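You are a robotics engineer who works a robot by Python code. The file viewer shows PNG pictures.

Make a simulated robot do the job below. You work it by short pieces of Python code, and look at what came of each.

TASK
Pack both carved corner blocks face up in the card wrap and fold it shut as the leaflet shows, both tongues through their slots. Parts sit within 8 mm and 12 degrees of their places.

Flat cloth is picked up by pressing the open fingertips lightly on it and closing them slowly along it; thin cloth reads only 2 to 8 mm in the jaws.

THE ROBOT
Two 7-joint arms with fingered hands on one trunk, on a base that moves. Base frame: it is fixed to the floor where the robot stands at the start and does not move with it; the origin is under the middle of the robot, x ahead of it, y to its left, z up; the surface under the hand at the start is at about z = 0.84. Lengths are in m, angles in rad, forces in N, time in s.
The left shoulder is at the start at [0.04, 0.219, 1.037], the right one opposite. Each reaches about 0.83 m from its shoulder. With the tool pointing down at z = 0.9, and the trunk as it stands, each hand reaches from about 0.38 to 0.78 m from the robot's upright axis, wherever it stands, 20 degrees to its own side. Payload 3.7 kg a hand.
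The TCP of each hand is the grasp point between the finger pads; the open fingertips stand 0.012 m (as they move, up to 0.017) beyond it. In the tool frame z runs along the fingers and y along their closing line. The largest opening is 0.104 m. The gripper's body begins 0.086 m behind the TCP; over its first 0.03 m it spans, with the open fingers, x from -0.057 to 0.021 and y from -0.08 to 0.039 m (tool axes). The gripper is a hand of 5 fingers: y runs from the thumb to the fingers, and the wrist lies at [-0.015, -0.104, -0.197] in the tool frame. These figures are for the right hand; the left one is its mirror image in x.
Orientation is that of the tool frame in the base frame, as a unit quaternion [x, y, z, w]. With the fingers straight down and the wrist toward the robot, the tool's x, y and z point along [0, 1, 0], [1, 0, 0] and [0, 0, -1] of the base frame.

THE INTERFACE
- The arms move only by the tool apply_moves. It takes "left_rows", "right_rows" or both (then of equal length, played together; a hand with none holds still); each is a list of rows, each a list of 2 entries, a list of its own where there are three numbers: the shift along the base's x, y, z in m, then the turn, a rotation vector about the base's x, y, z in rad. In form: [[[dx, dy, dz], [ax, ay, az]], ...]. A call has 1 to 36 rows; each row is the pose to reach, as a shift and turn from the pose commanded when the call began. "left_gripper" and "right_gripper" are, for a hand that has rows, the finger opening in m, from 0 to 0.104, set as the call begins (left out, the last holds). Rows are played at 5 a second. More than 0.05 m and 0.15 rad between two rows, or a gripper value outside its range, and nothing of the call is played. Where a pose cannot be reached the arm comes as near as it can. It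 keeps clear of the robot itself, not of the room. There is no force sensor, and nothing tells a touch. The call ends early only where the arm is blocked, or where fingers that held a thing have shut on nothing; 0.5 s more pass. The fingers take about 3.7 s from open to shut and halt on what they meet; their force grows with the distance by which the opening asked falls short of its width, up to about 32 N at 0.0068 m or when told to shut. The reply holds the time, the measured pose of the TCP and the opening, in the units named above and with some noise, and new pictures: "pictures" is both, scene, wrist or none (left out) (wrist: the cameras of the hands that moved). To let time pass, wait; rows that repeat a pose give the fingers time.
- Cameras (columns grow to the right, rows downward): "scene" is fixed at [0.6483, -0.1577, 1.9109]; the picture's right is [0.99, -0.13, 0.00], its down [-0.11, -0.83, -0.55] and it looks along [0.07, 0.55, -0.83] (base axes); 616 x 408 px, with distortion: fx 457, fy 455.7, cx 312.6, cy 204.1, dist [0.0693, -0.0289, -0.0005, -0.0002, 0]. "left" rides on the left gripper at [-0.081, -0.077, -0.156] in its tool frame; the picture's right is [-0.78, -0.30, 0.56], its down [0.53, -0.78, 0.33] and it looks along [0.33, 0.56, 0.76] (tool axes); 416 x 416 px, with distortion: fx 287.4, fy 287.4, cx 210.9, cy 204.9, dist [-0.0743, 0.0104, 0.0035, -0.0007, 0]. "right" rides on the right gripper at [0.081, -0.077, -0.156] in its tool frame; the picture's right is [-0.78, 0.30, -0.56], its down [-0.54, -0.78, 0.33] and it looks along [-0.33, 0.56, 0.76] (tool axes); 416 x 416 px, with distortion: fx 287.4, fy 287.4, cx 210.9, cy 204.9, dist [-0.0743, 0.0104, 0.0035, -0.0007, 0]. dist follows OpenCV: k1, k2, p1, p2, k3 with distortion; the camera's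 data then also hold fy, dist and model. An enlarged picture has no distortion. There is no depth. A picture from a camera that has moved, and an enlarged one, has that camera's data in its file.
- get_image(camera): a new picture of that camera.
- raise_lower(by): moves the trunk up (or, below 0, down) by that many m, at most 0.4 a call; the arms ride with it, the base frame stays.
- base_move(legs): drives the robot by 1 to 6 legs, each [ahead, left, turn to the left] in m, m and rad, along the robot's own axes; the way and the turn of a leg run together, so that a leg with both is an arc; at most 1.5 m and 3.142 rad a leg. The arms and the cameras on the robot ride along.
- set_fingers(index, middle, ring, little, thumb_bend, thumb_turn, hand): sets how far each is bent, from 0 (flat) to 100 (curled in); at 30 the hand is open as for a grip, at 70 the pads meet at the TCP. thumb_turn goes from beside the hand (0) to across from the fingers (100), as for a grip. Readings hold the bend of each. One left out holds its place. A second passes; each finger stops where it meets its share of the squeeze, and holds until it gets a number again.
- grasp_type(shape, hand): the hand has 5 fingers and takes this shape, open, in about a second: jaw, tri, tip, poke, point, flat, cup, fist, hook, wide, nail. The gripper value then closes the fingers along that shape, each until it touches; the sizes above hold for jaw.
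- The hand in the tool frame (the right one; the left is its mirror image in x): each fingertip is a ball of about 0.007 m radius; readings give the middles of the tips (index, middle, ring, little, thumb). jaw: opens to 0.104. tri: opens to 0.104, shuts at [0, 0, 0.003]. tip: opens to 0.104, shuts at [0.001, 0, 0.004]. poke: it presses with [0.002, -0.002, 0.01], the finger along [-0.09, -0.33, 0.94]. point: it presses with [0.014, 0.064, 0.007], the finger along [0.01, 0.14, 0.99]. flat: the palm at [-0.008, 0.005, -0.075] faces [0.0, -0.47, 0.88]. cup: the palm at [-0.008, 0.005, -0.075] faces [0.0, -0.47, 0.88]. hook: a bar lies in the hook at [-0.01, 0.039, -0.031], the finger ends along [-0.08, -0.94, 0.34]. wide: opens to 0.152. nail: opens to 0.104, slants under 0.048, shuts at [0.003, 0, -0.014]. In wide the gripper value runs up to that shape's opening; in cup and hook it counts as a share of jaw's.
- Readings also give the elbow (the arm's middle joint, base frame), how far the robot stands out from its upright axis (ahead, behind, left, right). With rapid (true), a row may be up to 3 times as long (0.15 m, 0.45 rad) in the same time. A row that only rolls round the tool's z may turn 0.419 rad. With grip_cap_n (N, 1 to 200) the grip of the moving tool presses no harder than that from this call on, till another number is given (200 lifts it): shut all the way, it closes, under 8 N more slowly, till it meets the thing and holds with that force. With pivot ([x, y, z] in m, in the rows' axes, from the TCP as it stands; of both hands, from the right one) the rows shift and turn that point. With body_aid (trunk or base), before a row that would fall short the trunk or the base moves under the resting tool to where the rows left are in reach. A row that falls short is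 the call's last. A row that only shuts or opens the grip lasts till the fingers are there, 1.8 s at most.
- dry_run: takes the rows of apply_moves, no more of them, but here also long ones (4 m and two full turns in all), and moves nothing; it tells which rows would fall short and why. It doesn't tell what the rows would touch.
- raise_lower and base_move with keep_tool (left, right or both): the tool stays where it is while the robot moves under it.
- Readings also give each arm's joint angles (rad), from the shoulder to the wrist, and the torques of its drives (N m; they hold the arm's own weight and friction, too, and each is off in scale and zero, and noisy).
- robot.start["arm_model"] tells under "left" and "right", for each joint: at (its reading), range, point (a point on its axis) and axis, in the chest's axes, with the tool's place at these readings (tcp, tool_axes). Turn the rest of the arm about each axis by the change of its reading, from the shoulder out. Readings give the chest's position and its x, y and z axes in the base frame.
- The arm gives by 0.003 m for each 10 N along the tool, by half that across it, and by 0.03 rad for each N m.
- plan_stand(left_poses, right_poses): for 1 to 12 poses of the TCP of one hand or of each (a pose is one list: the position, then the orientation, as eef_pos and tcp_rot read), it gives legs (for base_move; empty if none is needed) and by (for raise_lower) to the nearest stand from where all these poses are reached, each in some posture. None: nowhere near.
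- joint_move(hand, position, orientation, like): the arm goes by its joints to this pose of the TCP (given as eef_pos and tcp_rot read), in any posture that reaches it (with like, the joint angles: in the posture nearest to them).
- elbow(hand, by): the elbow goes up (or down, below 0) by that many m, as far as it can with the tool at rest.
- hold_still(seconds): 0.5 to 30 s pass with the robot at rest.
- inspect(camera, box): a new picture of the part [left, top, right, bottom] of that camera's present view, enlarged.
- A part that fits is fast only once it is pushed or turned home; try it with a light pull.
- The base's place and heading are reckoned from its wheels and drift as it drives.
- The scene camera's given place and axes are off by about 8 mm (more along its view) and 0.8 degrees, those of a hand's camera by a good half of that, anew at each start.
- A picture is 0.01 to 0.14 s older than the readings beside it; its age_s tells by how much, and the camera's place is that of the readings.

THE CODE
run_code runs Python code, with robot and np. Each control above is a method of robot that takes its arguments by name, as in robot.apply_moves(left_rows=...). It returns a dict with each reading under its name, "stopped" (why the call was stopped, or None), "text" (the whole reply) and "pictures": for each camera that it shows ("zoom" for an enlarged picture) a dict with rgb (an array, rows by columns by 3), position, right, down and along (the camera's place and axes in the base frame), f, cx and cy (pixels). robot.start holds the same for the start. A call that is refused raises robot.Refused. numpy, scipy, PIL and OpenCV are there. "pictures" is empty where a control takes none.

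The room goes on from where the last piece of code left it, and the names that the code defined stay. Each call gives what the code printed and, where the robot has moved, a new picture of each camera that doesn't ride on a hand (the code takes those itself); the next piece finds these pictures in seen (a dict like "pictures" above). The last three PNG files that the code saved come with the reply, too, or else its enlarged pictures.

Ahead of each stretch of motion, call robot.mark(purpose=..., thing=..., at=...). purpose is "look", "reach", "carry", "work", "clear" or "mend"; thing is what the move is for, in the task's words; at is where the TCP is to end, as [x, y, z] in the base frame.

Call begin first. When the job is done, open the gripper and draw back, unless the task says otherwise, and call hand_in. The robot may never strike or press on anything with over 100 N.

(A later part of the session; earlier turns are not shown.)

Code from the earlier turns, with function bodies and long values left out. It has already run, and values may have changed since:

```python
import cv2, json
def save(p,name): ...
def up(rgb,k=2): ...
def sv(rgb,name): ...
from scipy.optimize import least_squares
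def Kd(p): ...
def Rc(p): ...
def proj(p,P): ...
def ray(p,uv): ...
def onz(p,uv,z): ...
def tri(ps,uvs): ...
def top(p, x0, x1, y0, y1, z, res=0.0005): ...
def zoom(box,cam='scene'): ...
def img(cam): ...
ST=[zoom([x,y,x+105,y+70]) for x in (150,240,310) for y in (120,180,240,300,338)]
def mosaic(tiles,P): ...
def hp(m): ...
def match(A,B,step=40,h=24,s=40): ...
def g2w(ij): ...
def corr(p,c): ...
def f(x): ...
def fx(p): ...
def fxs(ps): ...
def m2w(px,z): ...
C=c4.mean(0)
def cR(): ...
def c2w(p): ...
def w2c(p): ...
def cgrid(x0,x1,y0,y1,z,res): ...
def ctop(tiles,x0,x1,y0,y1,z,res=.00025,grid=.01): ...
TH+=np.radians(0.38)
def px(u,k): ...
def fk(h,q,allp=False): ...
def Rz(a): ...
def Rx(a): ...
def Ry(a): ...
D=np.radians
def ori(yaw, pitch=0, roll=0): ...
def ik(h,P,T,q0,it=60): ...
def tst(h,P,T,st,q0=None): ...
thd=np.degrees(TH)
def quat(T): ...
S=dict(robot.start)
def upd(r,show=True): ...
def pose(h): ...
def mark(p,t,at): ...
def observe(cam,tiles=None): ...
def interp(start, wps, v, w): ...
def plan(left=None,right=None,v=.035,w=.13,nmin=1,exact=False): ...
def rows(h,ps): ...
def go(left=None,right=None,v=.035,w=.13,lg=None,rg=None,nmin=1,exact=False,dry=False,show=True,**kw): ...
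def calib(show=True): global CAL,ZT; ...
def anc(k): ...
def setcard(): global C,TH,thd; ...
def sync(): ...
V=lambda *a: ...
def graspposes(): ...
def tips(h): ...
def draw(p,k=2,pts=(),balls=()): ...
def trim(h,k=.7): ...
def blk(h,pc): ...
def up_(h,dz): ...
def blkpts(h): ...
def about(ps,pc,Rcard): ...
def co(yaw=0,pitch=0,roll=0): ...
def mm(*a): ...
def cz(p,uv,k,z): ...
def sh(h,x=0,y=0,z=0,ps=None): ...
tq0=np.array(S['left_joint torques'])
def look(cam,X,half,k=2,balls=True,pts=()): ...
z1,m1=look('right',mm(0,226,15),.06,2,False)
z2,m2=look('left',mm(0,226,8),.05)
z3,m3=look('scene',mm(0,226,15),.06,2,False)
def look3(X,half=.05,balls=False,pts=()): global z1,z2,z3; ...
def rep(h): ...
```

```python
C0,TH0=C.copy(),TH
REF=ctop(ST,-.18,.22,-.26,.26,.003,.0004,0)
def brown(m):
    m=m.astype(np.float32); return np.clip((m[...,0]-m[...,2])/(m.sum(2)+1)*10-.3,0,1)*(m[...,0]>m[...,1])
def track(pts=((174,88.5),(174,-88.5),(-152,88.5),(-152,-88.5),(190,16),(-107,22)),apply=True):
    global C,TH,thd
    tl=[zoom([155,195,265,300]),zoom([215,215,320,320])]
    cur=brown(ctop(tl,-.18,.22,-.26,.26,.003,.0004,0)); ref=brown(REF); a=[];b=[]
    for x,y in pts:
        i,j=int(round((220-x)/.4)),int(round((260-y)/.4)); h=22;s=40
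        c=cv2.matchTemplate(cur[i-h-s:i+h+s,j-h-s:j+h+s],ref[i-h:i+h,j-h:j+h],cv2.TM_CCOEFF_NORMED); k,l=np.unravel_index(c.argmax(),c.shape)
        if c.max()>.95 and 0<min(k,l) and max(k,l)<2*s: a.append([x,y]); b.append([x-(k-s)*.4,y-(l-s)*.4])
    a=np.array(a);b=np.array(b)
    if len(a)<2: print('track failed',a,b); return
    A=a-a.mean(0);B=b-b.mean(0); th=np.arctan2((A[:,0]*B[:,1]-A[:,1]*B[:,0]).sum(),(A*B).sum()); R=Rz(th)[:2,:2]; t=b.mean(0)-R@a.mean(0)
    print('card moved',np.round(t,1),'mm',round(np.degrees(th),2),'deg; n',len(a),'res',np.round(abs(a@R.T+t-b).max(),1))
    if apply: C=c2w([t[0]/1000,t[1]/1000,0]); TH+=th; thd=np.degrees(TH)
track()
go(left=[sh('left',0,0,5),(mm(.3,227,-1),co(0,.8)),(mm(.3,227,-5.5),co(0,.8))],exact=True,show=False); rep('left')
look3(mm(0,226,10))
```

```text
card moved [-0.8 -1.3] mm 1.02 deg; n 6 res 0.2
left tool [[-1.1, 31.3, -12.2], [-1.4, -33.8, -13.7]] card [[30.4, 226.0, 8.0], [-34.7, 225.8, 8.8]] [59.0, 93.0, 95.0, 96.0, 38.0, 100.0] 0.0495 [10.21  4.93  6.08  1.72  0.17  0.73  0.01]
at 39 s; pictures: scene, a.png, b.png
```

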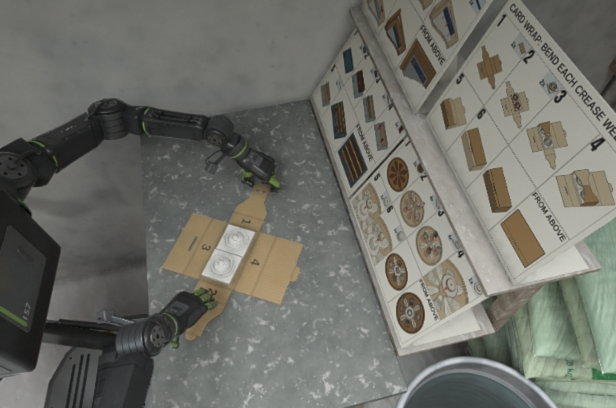

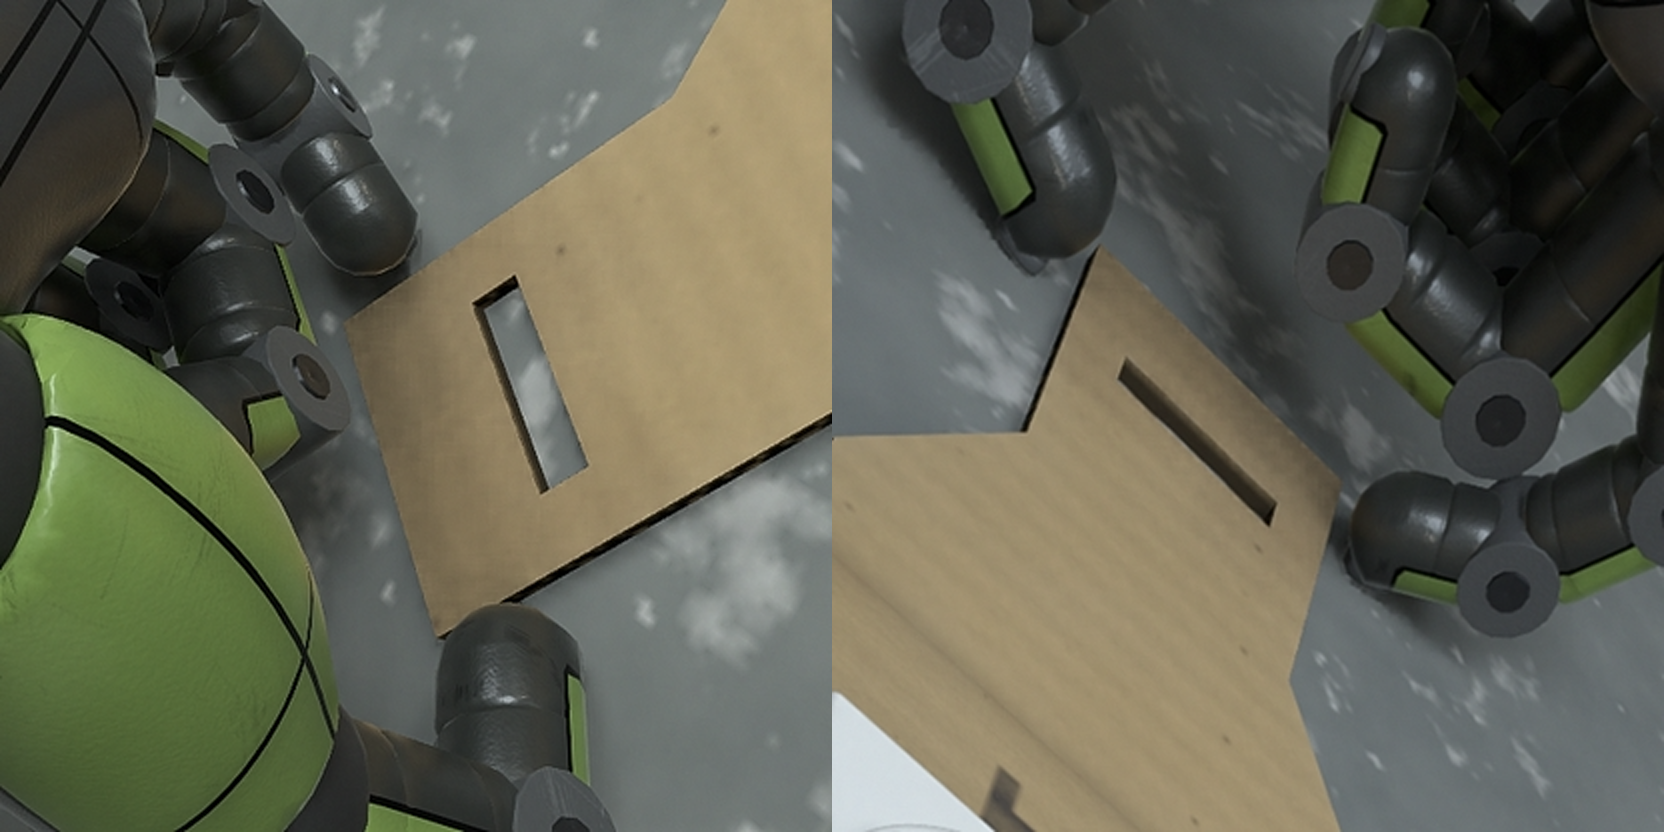

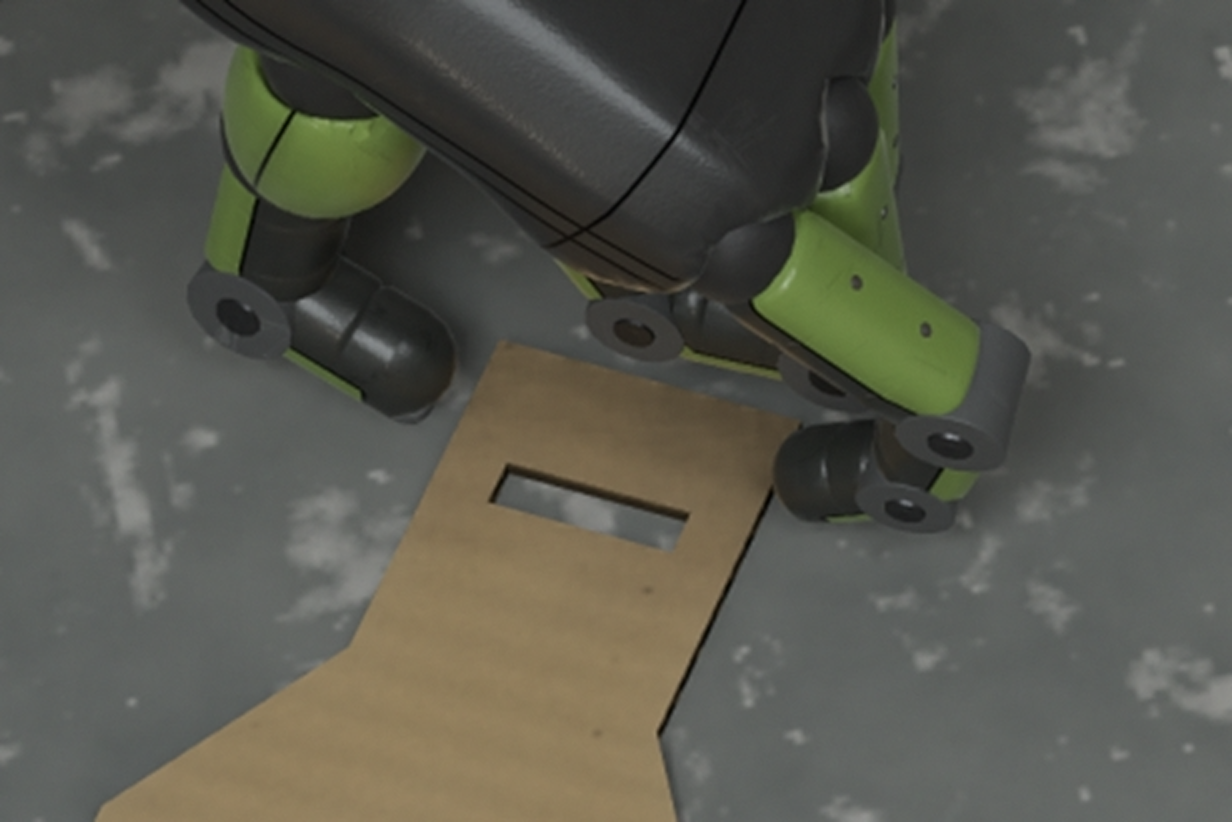

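```python
track(); print((C-C0)*1000,np.degrees(TH-TH0)); rep('left')
mark('reach','card wrap flap 1',mm(1,227,-7.5))
go(left=[(mm(1.5,227,z_),co(0,.8)) for z_ in (-6.5,-7.5,-7.8,-7.8)],exact=True,lg=0.0,grip_cap_n=5,show=False); rep('left')
look3(mm(0,226,10))
```

```text
card moved [-0.1  0.1] mm 0.03 deg; n 6 res 0.3
[-1.4074 -0.7036  0.    ] 1.0492307971984332
left tool [[-1.1, 31.3, -12.2], [-1.4, -33.8, -13.7]] card [[30.7, 225.9, 8.0], [-34.4, 225.8, 8.8]] [59.0, 93.0, 95.0, 96.0, 38.0, 100.0] 0.0495 [10.21  4.93  6.08  1.72  0.17  0.73  0.01]
left tool [[-1.3, 27.0, -13.9], [-1.3, -29.0, -15.0]] card [[27.6, 224.6, 8.0], [-28.4, 224.7, 8.4]] [65.0, 96.0, 98.0, 99.0, 42.0, 100.0] 0.0406 [9.42 5.46 5.45 1.24 0.05 0.67 0.09]
at 40 s; pictures: scene, a.png, b.png
```

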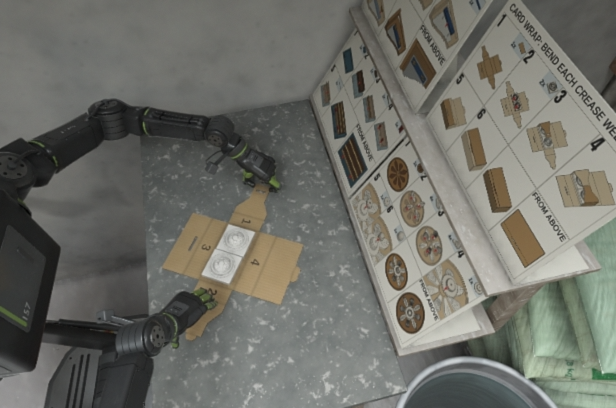

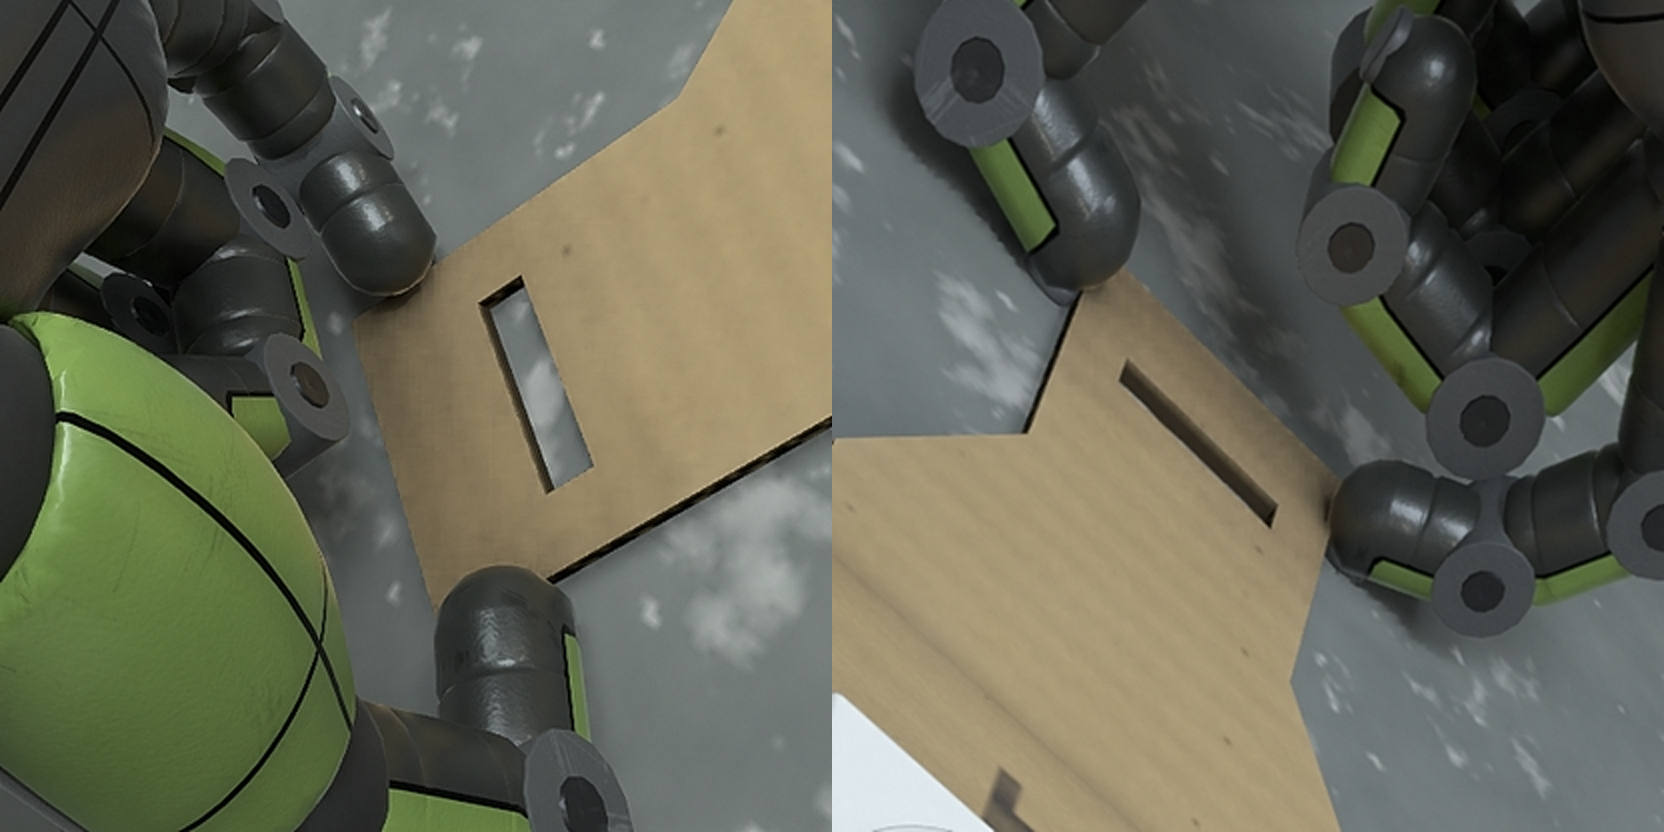

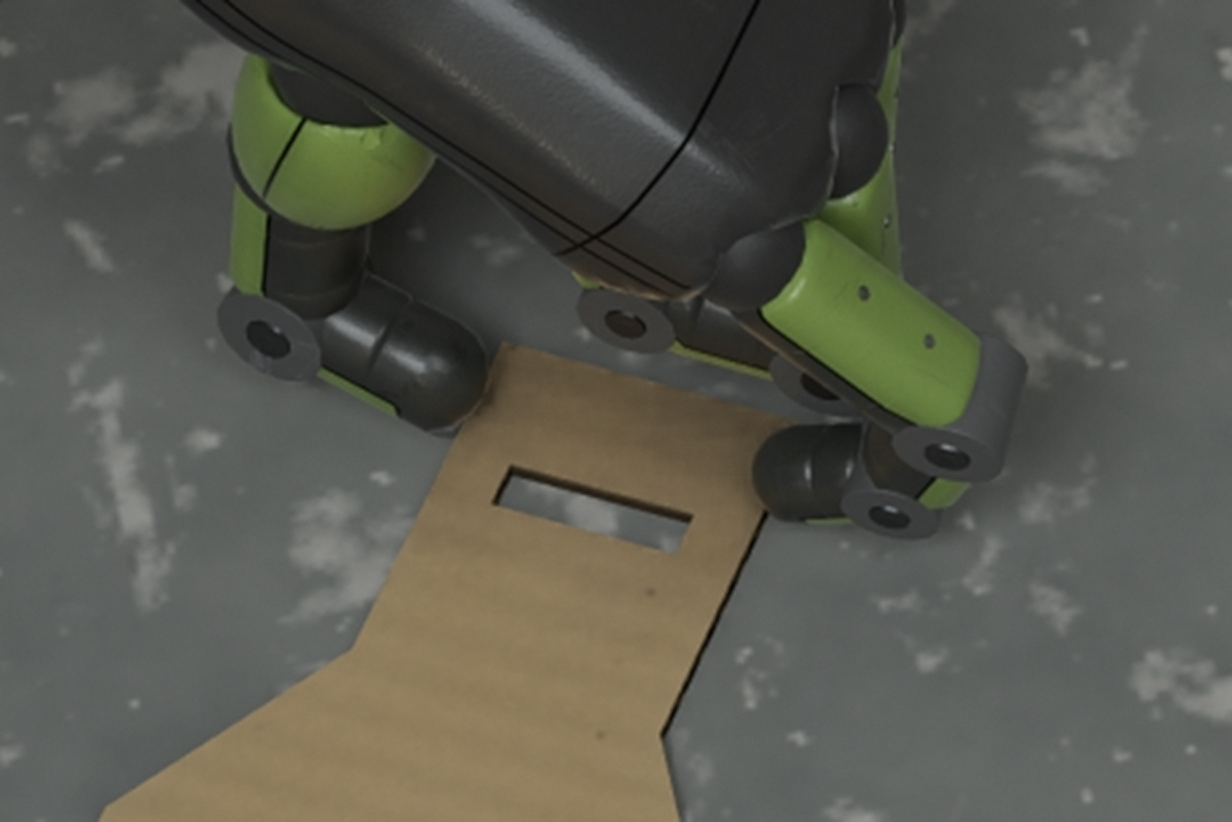

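```python
g0=(mm(1,226,-6.5),co(0,.8))
def arc1(a,k=1.0):
    P,T=about(g0,[0,.0885,.0015],Rx(D(a)))
    o=about((mm(0,225,1.5),np.eye(3)),[0,.0885,.0015],Rx(D(a)))[0]
    return about((P,T),w2c(o),Rx(-D(a)*(1-k)))
go(left=[arc1(a) for a in range(5,61,5)],dry=True)
mark('work','card wrap flap 1',arc1(20)[0])
go(left=[arc1(a) for a in (1,3,6,9,12,16,20)],exact=True,show=False); rep('left')
look3(mm(0,180,35),.1)
```

```text
9 rows: every row is in reach
left fingertips at the last pose, as now bent (base frame): [[0.583, 0.545, 0.961], [0.544, 0.535, 0.989], [0.541, 0.537, 1.007], [0.542, 0.538, 1.02], [0.533, 0.57, 0.962]]
left tool [[-1.2, 26.8, -14.2], [-0.8, -28.7, -14.1]] card [[26.1, 214.2, 54.4], [-29.4, 214.9, 53.8]] [65.0, 100.0, 100.0, 100.0, 42.0, 100.0] 0.0401 [10.38  4.56  6.57  1.91 -0.15  0.75  0.12]
at 42 s; pictures: scene, a.png, b.png
```

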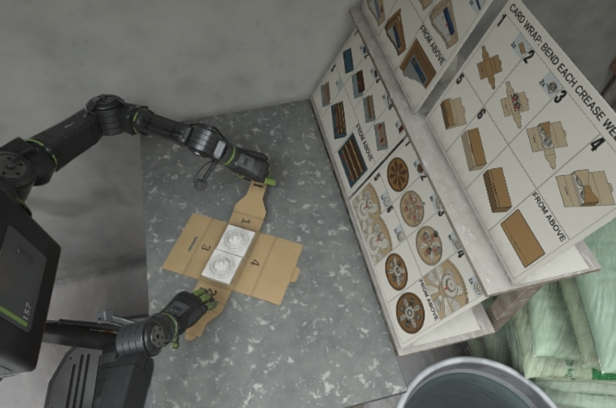

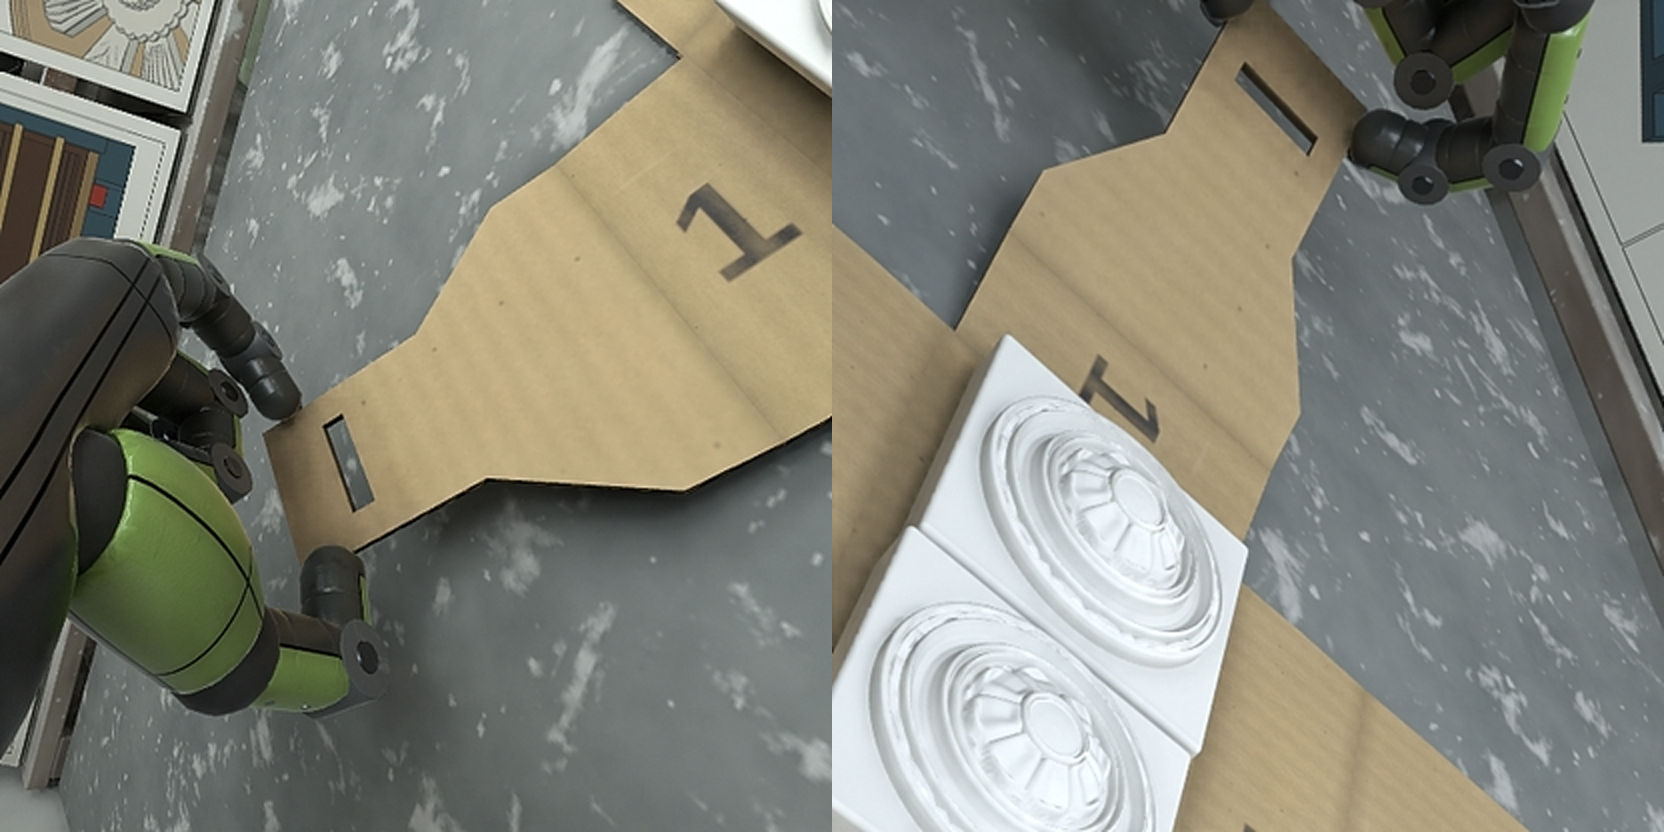

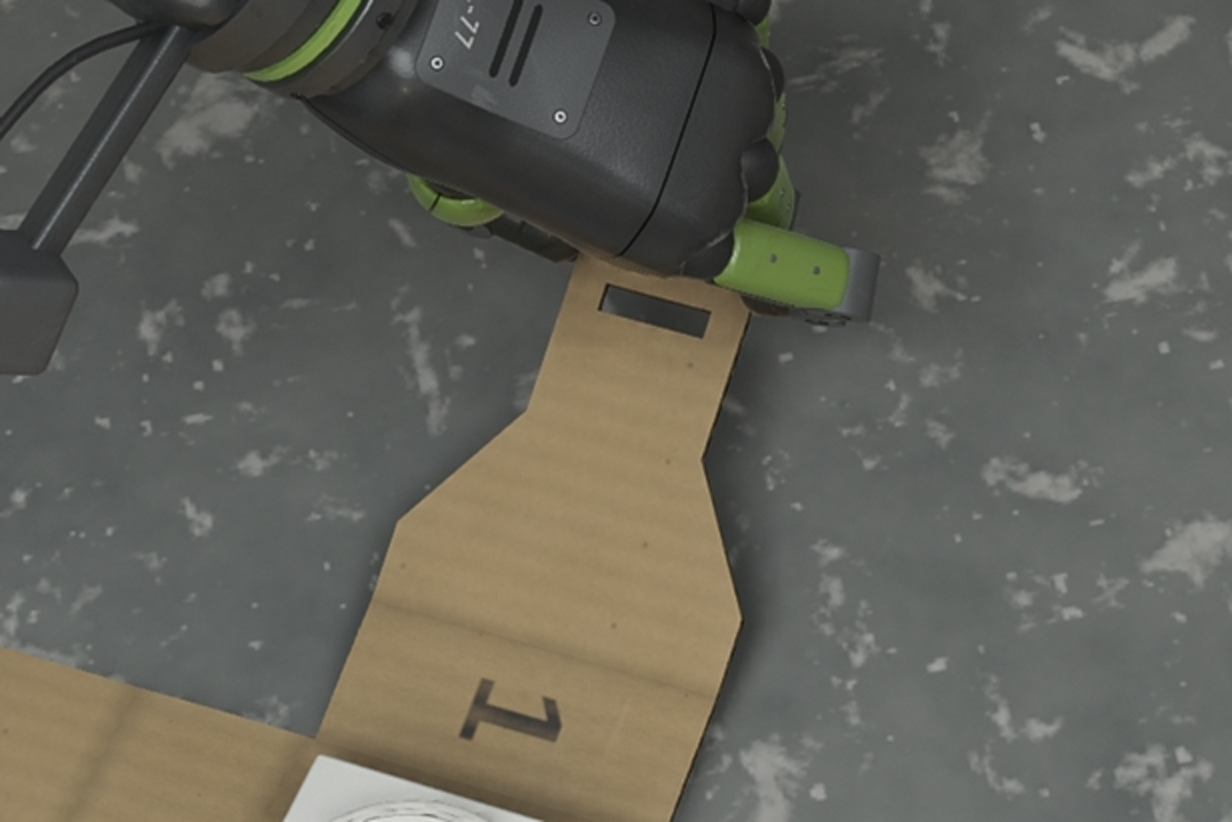

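```python
def link(al,be,w,l,h0=88.5,z0=1.5): return h0+w*np.cos(D(al))+l*np.cos(D(al+be)), z0+w*np.sin(D(al))+l*np.sin(D(al+be))
def pin1(al,be,roll):
    y,z_=link(al,be,37.7,98.5); P,T=about(g0,[0,.225,.0015],Rx(D(roll))); return (P+mm(0,y,z_)-mm(0,225,1.5),T)
W=[pin1(a,0,np.interp(a,[20,50,85],[20,42,48])) for a in np.linspace(26,85,11)]
mark('work','card wrap flap 1',W[-1][0])
go(left=W,exact=True,show=False); rep('left')
look3(mm(0,100,90),.1); track(apply=False)
```

```text
left tool [[-1.2, 26.8, -14.2], [-0.2, -27.3, -14.6]] card [[28.0, 94.5, 141.7], [-26.1, 95.6, 142.3]] [64.0, 100.0, 100.0, 100.0, 42.0, 100.0] 0.0401 [10.01  1.79  5.5   1.25 -0.39  0.56  0.18]
card moved [-3.7 -0.9] mm -0.73 deg; n 6 res 8.3
at 44 s; pictures: scene, a.png, b.png
```

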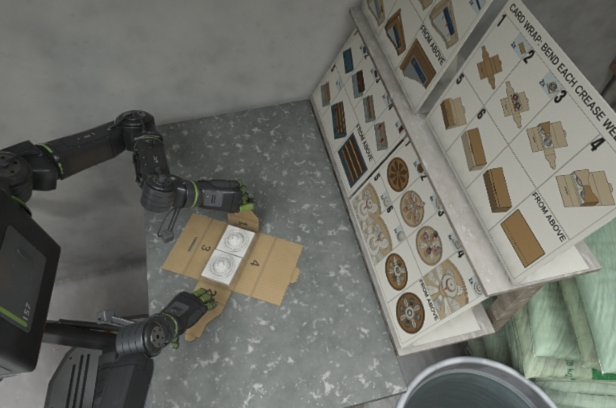

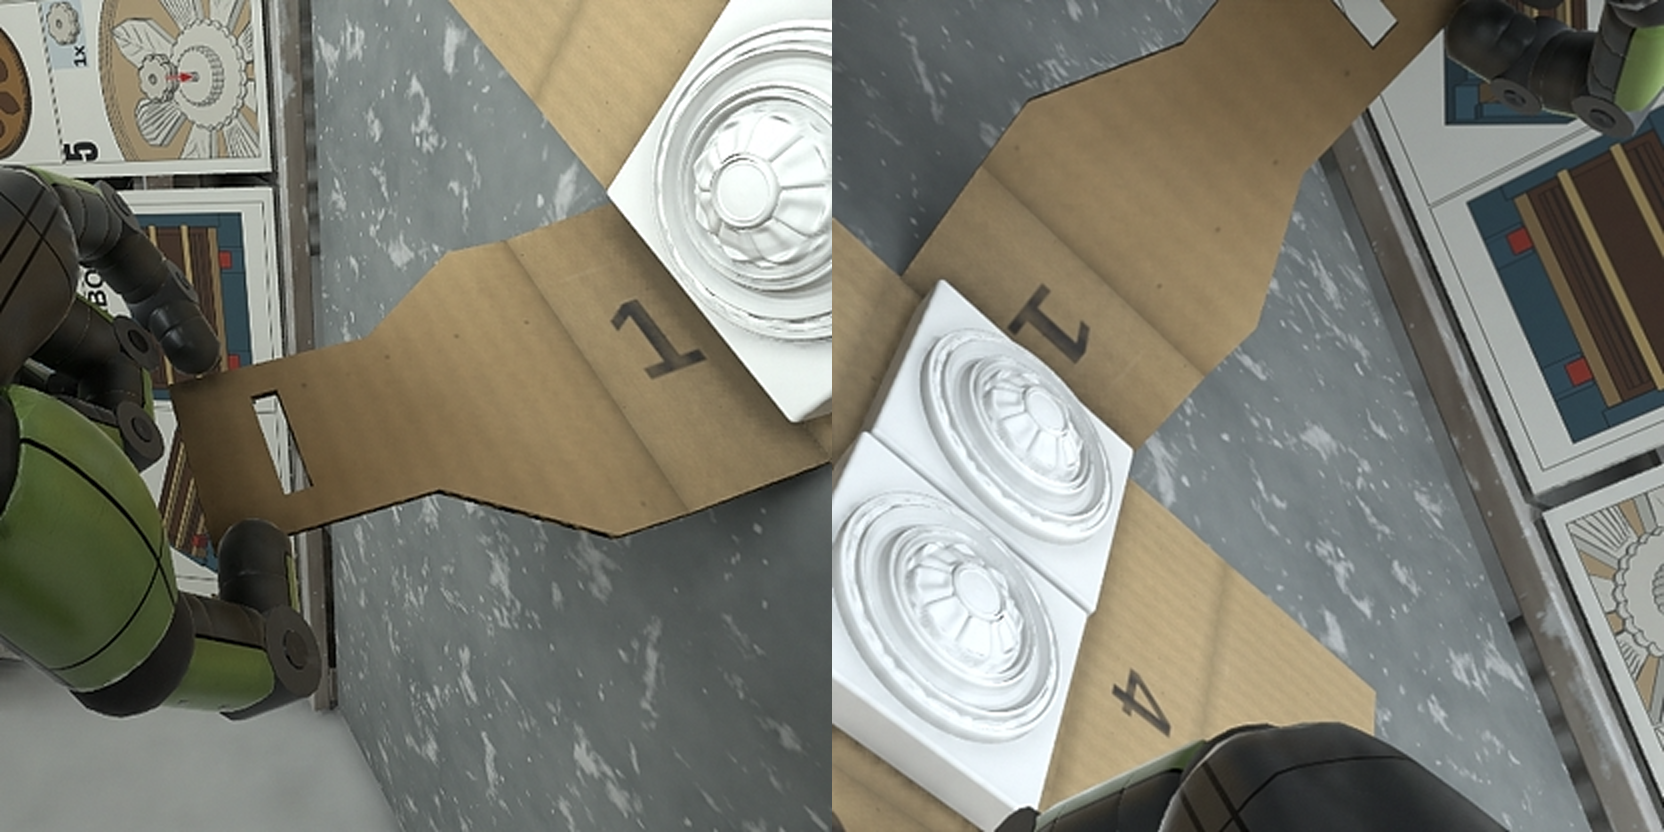

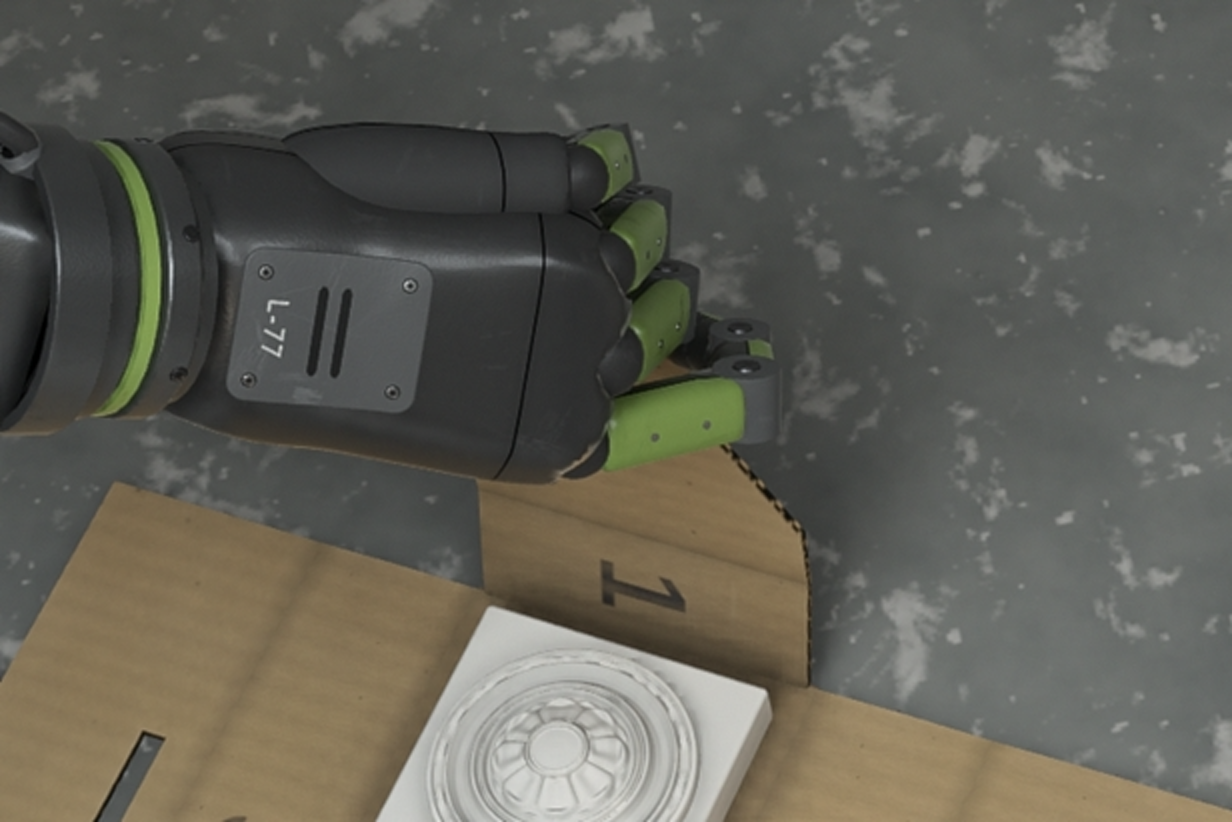

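```python
FL={1:dict(o=V(0,1,0),h=88.5,w=37.7,l=110.8,hw=45.3,top=[(0,45.3),(20.3,45.3),(55.3,23.2),(110.8,23.2)],slot=(84.3,91.3,13.8)),
    2:dict(o=V(0,-1,0),h=88.5,w=41.5,l=89,hw=45.3,top=[(0,45.3),(20.3,45.3),(54.5,23.2),(89,23.2)],tg=[(0,13.1),(8,13.1),(15.2,6.8)]),
    3:dict(o=V(-1,0,0),h=47.3,w=44.2,l=60.5,hw=88.5,top=[(0,88.5),(60.5,88.5)],slot=(12.5,19.5,22.7)),
    4:dict(o=V(1,0,0),h=47.7,w=48.2,l=78.6,hw=88.5,top=[(0,88.5),(78.2,88.5)],tg=[(0,22.1),(8,22.1),(15.2,16.2)])}
HZ=0.0  # hinge depth below the inner face
def fpt(k,ang,panel,s,t,d=0):
    # point on flap k (mm, card frame): panel 0 wall, 1 top, 2 tongue; d = depth from the inner face
    F=FL[k]; p=V(F['h'],3-HZ); a=0
    for i,L_ in enumerate((F['w'],F['l'],0)):
        a+=D(ang[i]) if i<len(ang) else 0; e=V(np.cos(a),np.sin(a))
        if i==panel: p=p+e*s+V(e[1],-e[0])*(d-HZ); break
        p=p+e*L_
    side=V(1,0,0) if k<3 else V(0,1,0)
    return F['o']*p[0]+side*t+V(0,0,p[1])
def polys(k,ang,d):
    F=FL[k]; sym=lambda l:l+[(s,-t) for s,t in l[::-1]]
    o=[[fpt(k,ang,0,s,t,d) for s,t in sym([(0,F['hw']),(F['w'],F['hw'])])],[fpt(k,ang,1,s,t,d) for s,t in sym(F['top'])]]
    if 'slot' in F: a,b,c=F['slot']; o.append([fpt(k,ang,1,s,t,d) for s,t in sym([(a,c),(b,c)])])
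    if 'tg' in F: o.append([fpt(k,ang,2,s,t,d) for s,t in sym(F['tg'])])
    return [np.array(x) for x in o]
def over(p,angs,k=2,d=(0,3)):
    m=up(p['rgb'],k).copy(); q=fx(p)
    for f_,ang in angs.items():
        for dd in d:
            for P in polys(f_,ang,dd):
                u=(proj(q,c2w(P/1000))+.5)*k-.5; cv2.polylines(m,[np.round(u*16).astype(np.int32)],True,(255,0,0) if dd==0 else (0,200,255),1,cv2.LINE_AA,4)
    return m
def fit(k,ang0,obs,shift=False):
    # obs: (picture, pixel in 2x picture, panel, s, t, depth)
    n=len(ang0)
    def f(x):
        e=[]
        for p,u,pa,s,t,d in obs:
            q=fx(p); X=c2w((fpt(k,x[:n],pa,s,t,d)+V(x[n],x[n+1],0))/1000); e+=list((proj(q,X)[0]-px(u,2))*((X-q['position'])@q['along'])/q['f']*1000)
        return np.r_[e,x[n:]*(.1 if shift else 1),(x[:n]-ang0)*.001]
    s=least_squares(f,np.r_[ang0,0,0]); print('flap',k,'angles',np.round(s.x[:n],1),'shift',np.round(s.x[n:],1),'res mm',np.round(s.fun[:2*len(obs)],1)); return s.x[:n]
def track(pts=((174,88.5),(174,-88.5),(-152,88.5),(-152,-88.5),(190,16),(-107,22)),apply=True):
    global C,TH,thd
    import itertools
    tl=[zoom([155,195,265,300]),zoom([215,215,320,320])]
    cur=brown(ctop(tl,-.18,.22,-.26,.26,.003,.0004,0)); ref=brown(REF); a=[];b=[]
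    for x,y in pts:
        i,j=int(round((220-x)/.4)),int(round((260-y)/.4)); h=22;s=40
        c=cv2.matchTemplate(cur[i-h-s:i+h+s,j-h-s:j+h+s],ref[i-h:i+h,j-h:j+h],cv2.TM_CCOEFF_NORMED); k,l=np.unravel_index(c.argmax(),c.shape)
        if c.max()>.95 and 0<min(k,l) and max(k,l)<2*s: a.append([x,y]); b.append([x-(k-s)*.4,y-(l-s)*.4])
    a=np.array(a);b=np.array(b); print('  moves',np.round(b-a,1).tolist())
    for n in range(len(a),1,-1):
        for I in itertools.combinations(range(len(a)),n):
            a_,b_=a[list(I)],b[list(I)]; A=a_-a_.mean(0);B=b_-b_.mean(0); th=np.arctan2((A[:,0]*B[:,1]-A[:,1]*B[:,0]).sum(),(A*B).sum()); R=Rz(th)[:2,:2]; t=b_.mean(0)-R@a_.mean(0)
            if abs(a_@R.T+t-b_).max()<.8:
                print('card moved',np.round(t,1),'mm',round(np.degrees(th),2),'deg; n',n)
                if apply: C=c2w([t[0]/1000,t[1]/1000,0]); TH+=th; thd=np.degrees(TH)
                return
    print('track failed')
track()
ang=fit(1,[85,0],[(z1,(1029-832,101),1,20.3,-45.3,0),(z1,(1256-832,326),1,20.3,45.3,0),(z1,(1184-832,42),1,55.3,-23.2,0),(z1,(1301-832,179),1,55.3,23.2,0),(z1,(985-832,167),1,0,-45.3,0),(z1,(1205-832,375),1,0,45.3,0),(z2,(447,251),1,20.3,45.3,0),(z2,(615,535),1,20.3,-45.3,0),(z2,(169,386),1,110.8,23.2,0),(z2,(439,489),1,55.3,-23.2,0)])
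sv(np.hstack([over(z2,{1:ang}),over(z1,{1:ang})]),'a.png')
sv(np.hstack([look('left',tips('left')[[0,4]].mean(0),.04,2,False)[1],look('right',tips('left')[0],.025,2,False)[1]]),'b.png')
```

```text
moves [[0.8, -2.8], [0.0, -3.2], [-9.2, -7.6], [0.0, -1.2], [0.4, -3.2], [0.4, -1.6]]
card moved [ 0.4 -2.1] mm -0.3 deg; n 5
flap 1 angles [63.7 24.4] shift [ 1.3 -3.4] res mm [ 1.1 -0.7  1.5 -0.5  0.9  0.1  2.  -1.7  0.2 -1.6  1.1 -0.6  0.3  2.   0.6  0.7  0.9 -1.4  1.1  0.2]
at 44 s; pictures: a.png, b.png
```

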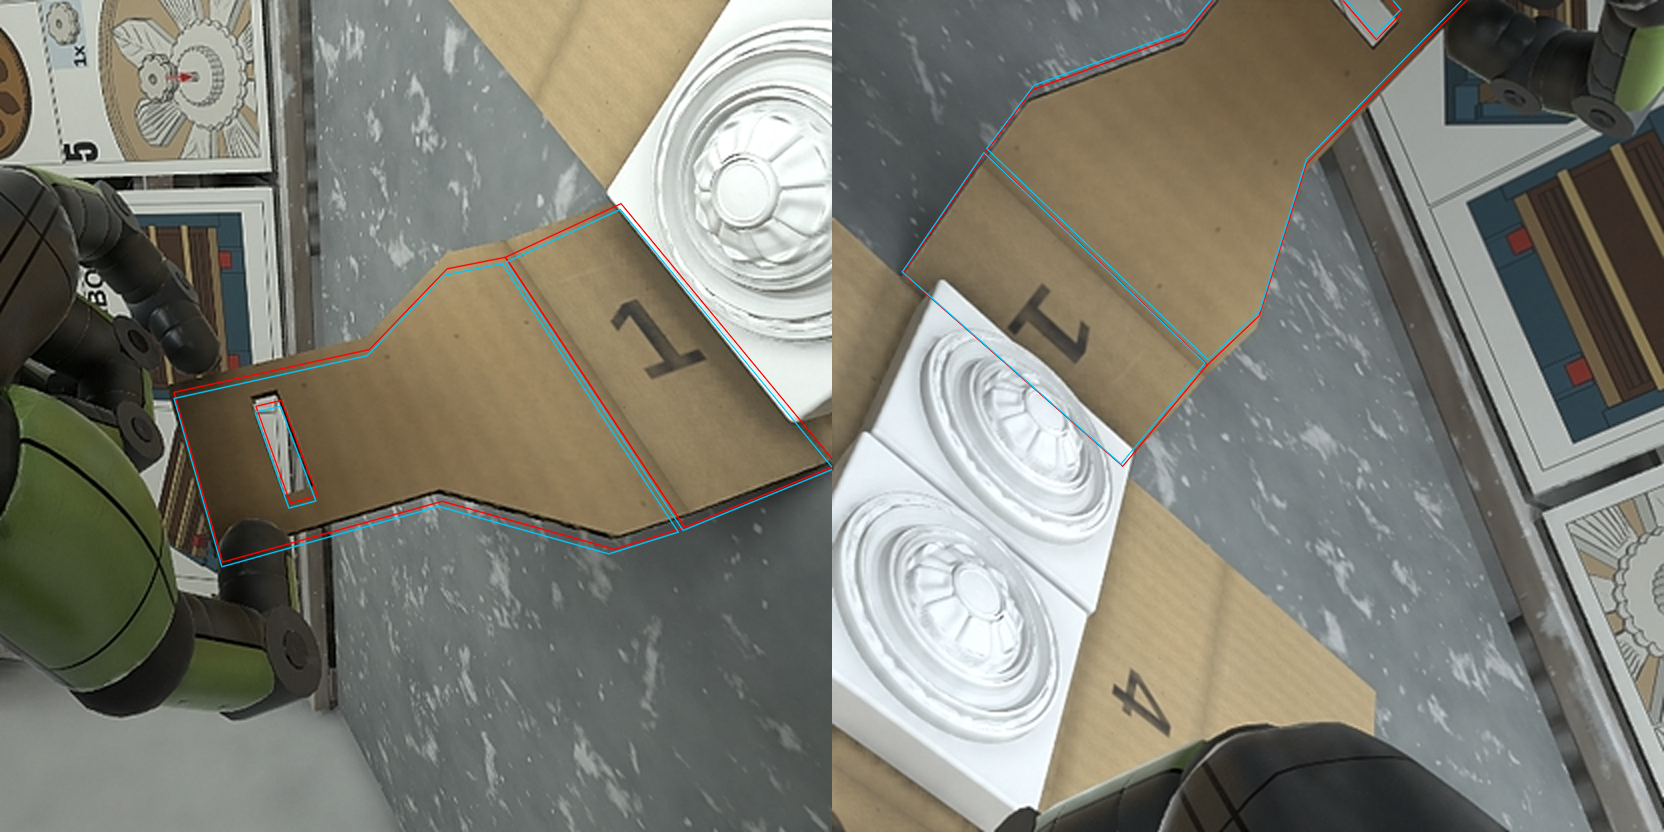

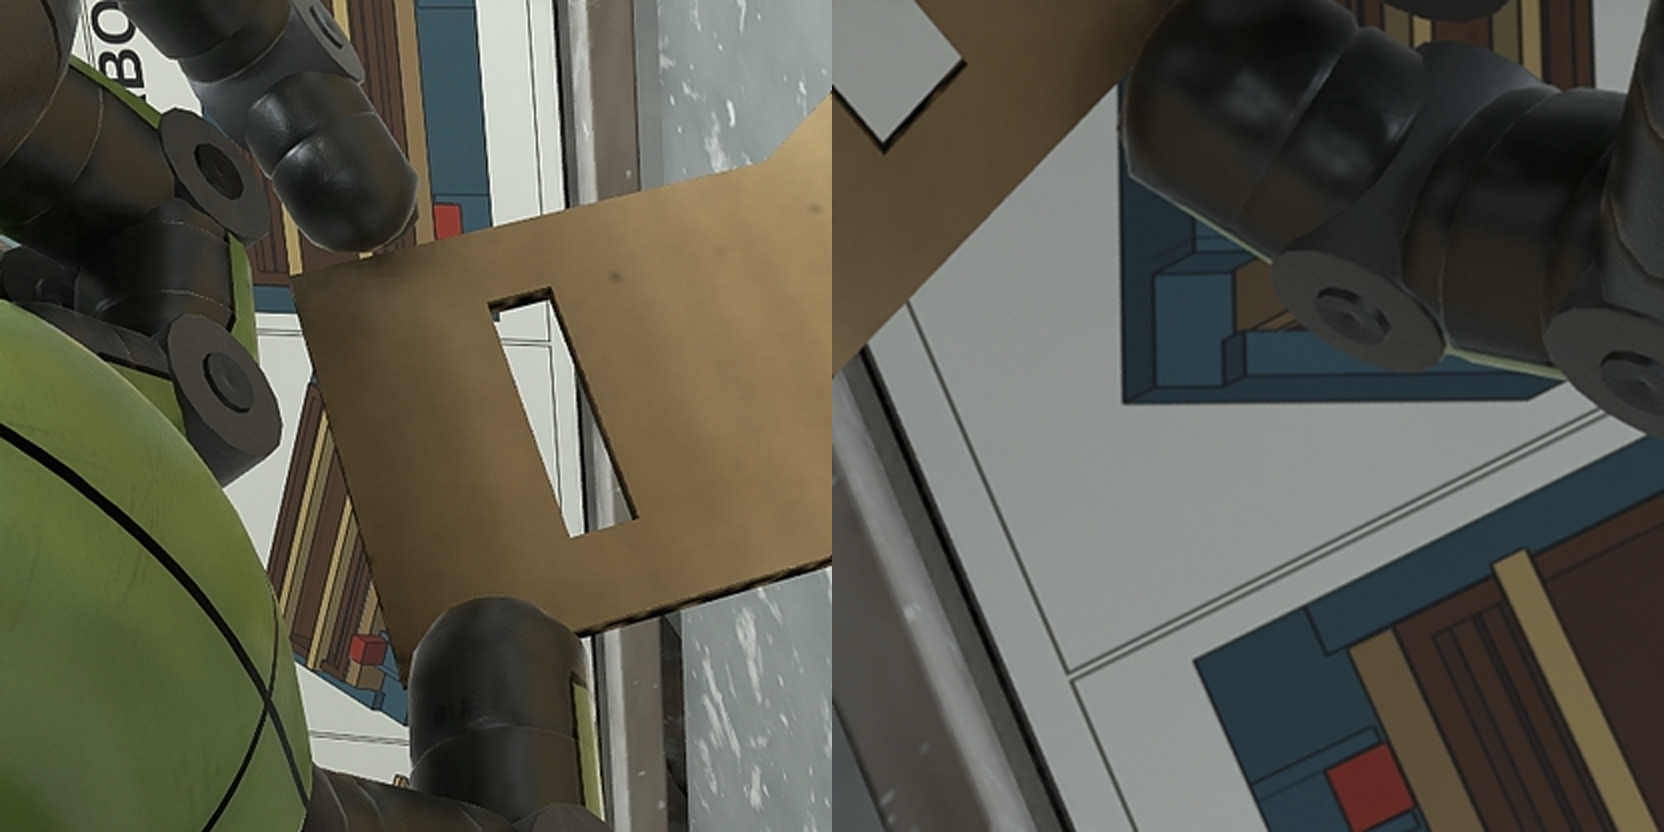

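```python
ob=[(z1,(1029-832,101),1,20.3,-45.3,0),(z1,(1256-832,326),1,20.3,45.3,0),(z1,(1184-832,42),1,55.3,-23.2,0),(z1,(1301-832,179),1,55.3,23.2,0),(z2,(447,251),1,20.3,45.3,0),(z2,(615,535),1,20.3,-45.3,0),(z2,(169,386),1,110.8,23.2,0),(z2,(439,489),1,55.3,-23.2,0)]
for HZ in (0,1.5,3): fit(1,[85,0],ob,True)
HZ=1.5
mark('reach','card wrap flap 2',mm(0,-214,-4))
upd(robot.grasp_type(shape='nail',hand='right'),False)
trim('right',.5)
go(right=[(mm(0,-214,8),co(90,2.5))],rg=.047,nmin=9,show=False); rep('right')
look3(mm(0,-214,10),.06)
```

```text
flap 1 angles [63.2 22.7] shift [ 1.4 -5.7] res mm [ 0.8  0.   1.3  0.4  0.8  0.3  1.8 -1.5  0.9  1.   1.4  0.1  1.2 -0.3  1.3  0.1]
flap 1 angles [68.4 17.4] shift [ 1.4 -1.2] res mm [ 0.8  0.   1.2  0.4  0.8  0.3  1.8 -1.5  0.9  1.   1.4  0.1  1.2 -0.3  1.3  0.1]
flap 1 angles [75.  10.8] shift [1.4 4.4] res mm [ 0.8  0.1  1.2  0.4  0.8  0.4  1.8 -1.5  0.9  1.   1.4  0.1  1.2 -0.3  1.3  0.1]
right tool [[1.0, 29.8, -12.9], [1.4, -31.3, -13.3]] card [[-2.0, -185.1, 23.0], [-2.6, -246.1, 20.4]] [60.0, 93.0, 95.0, 96.0, 39.0, 100.0] 0.0454 [10.81 -0.13  5.86  1.11 -0.32 -0.7   0.16]
at 48 s; pictures: scene, a.png, b.png
```

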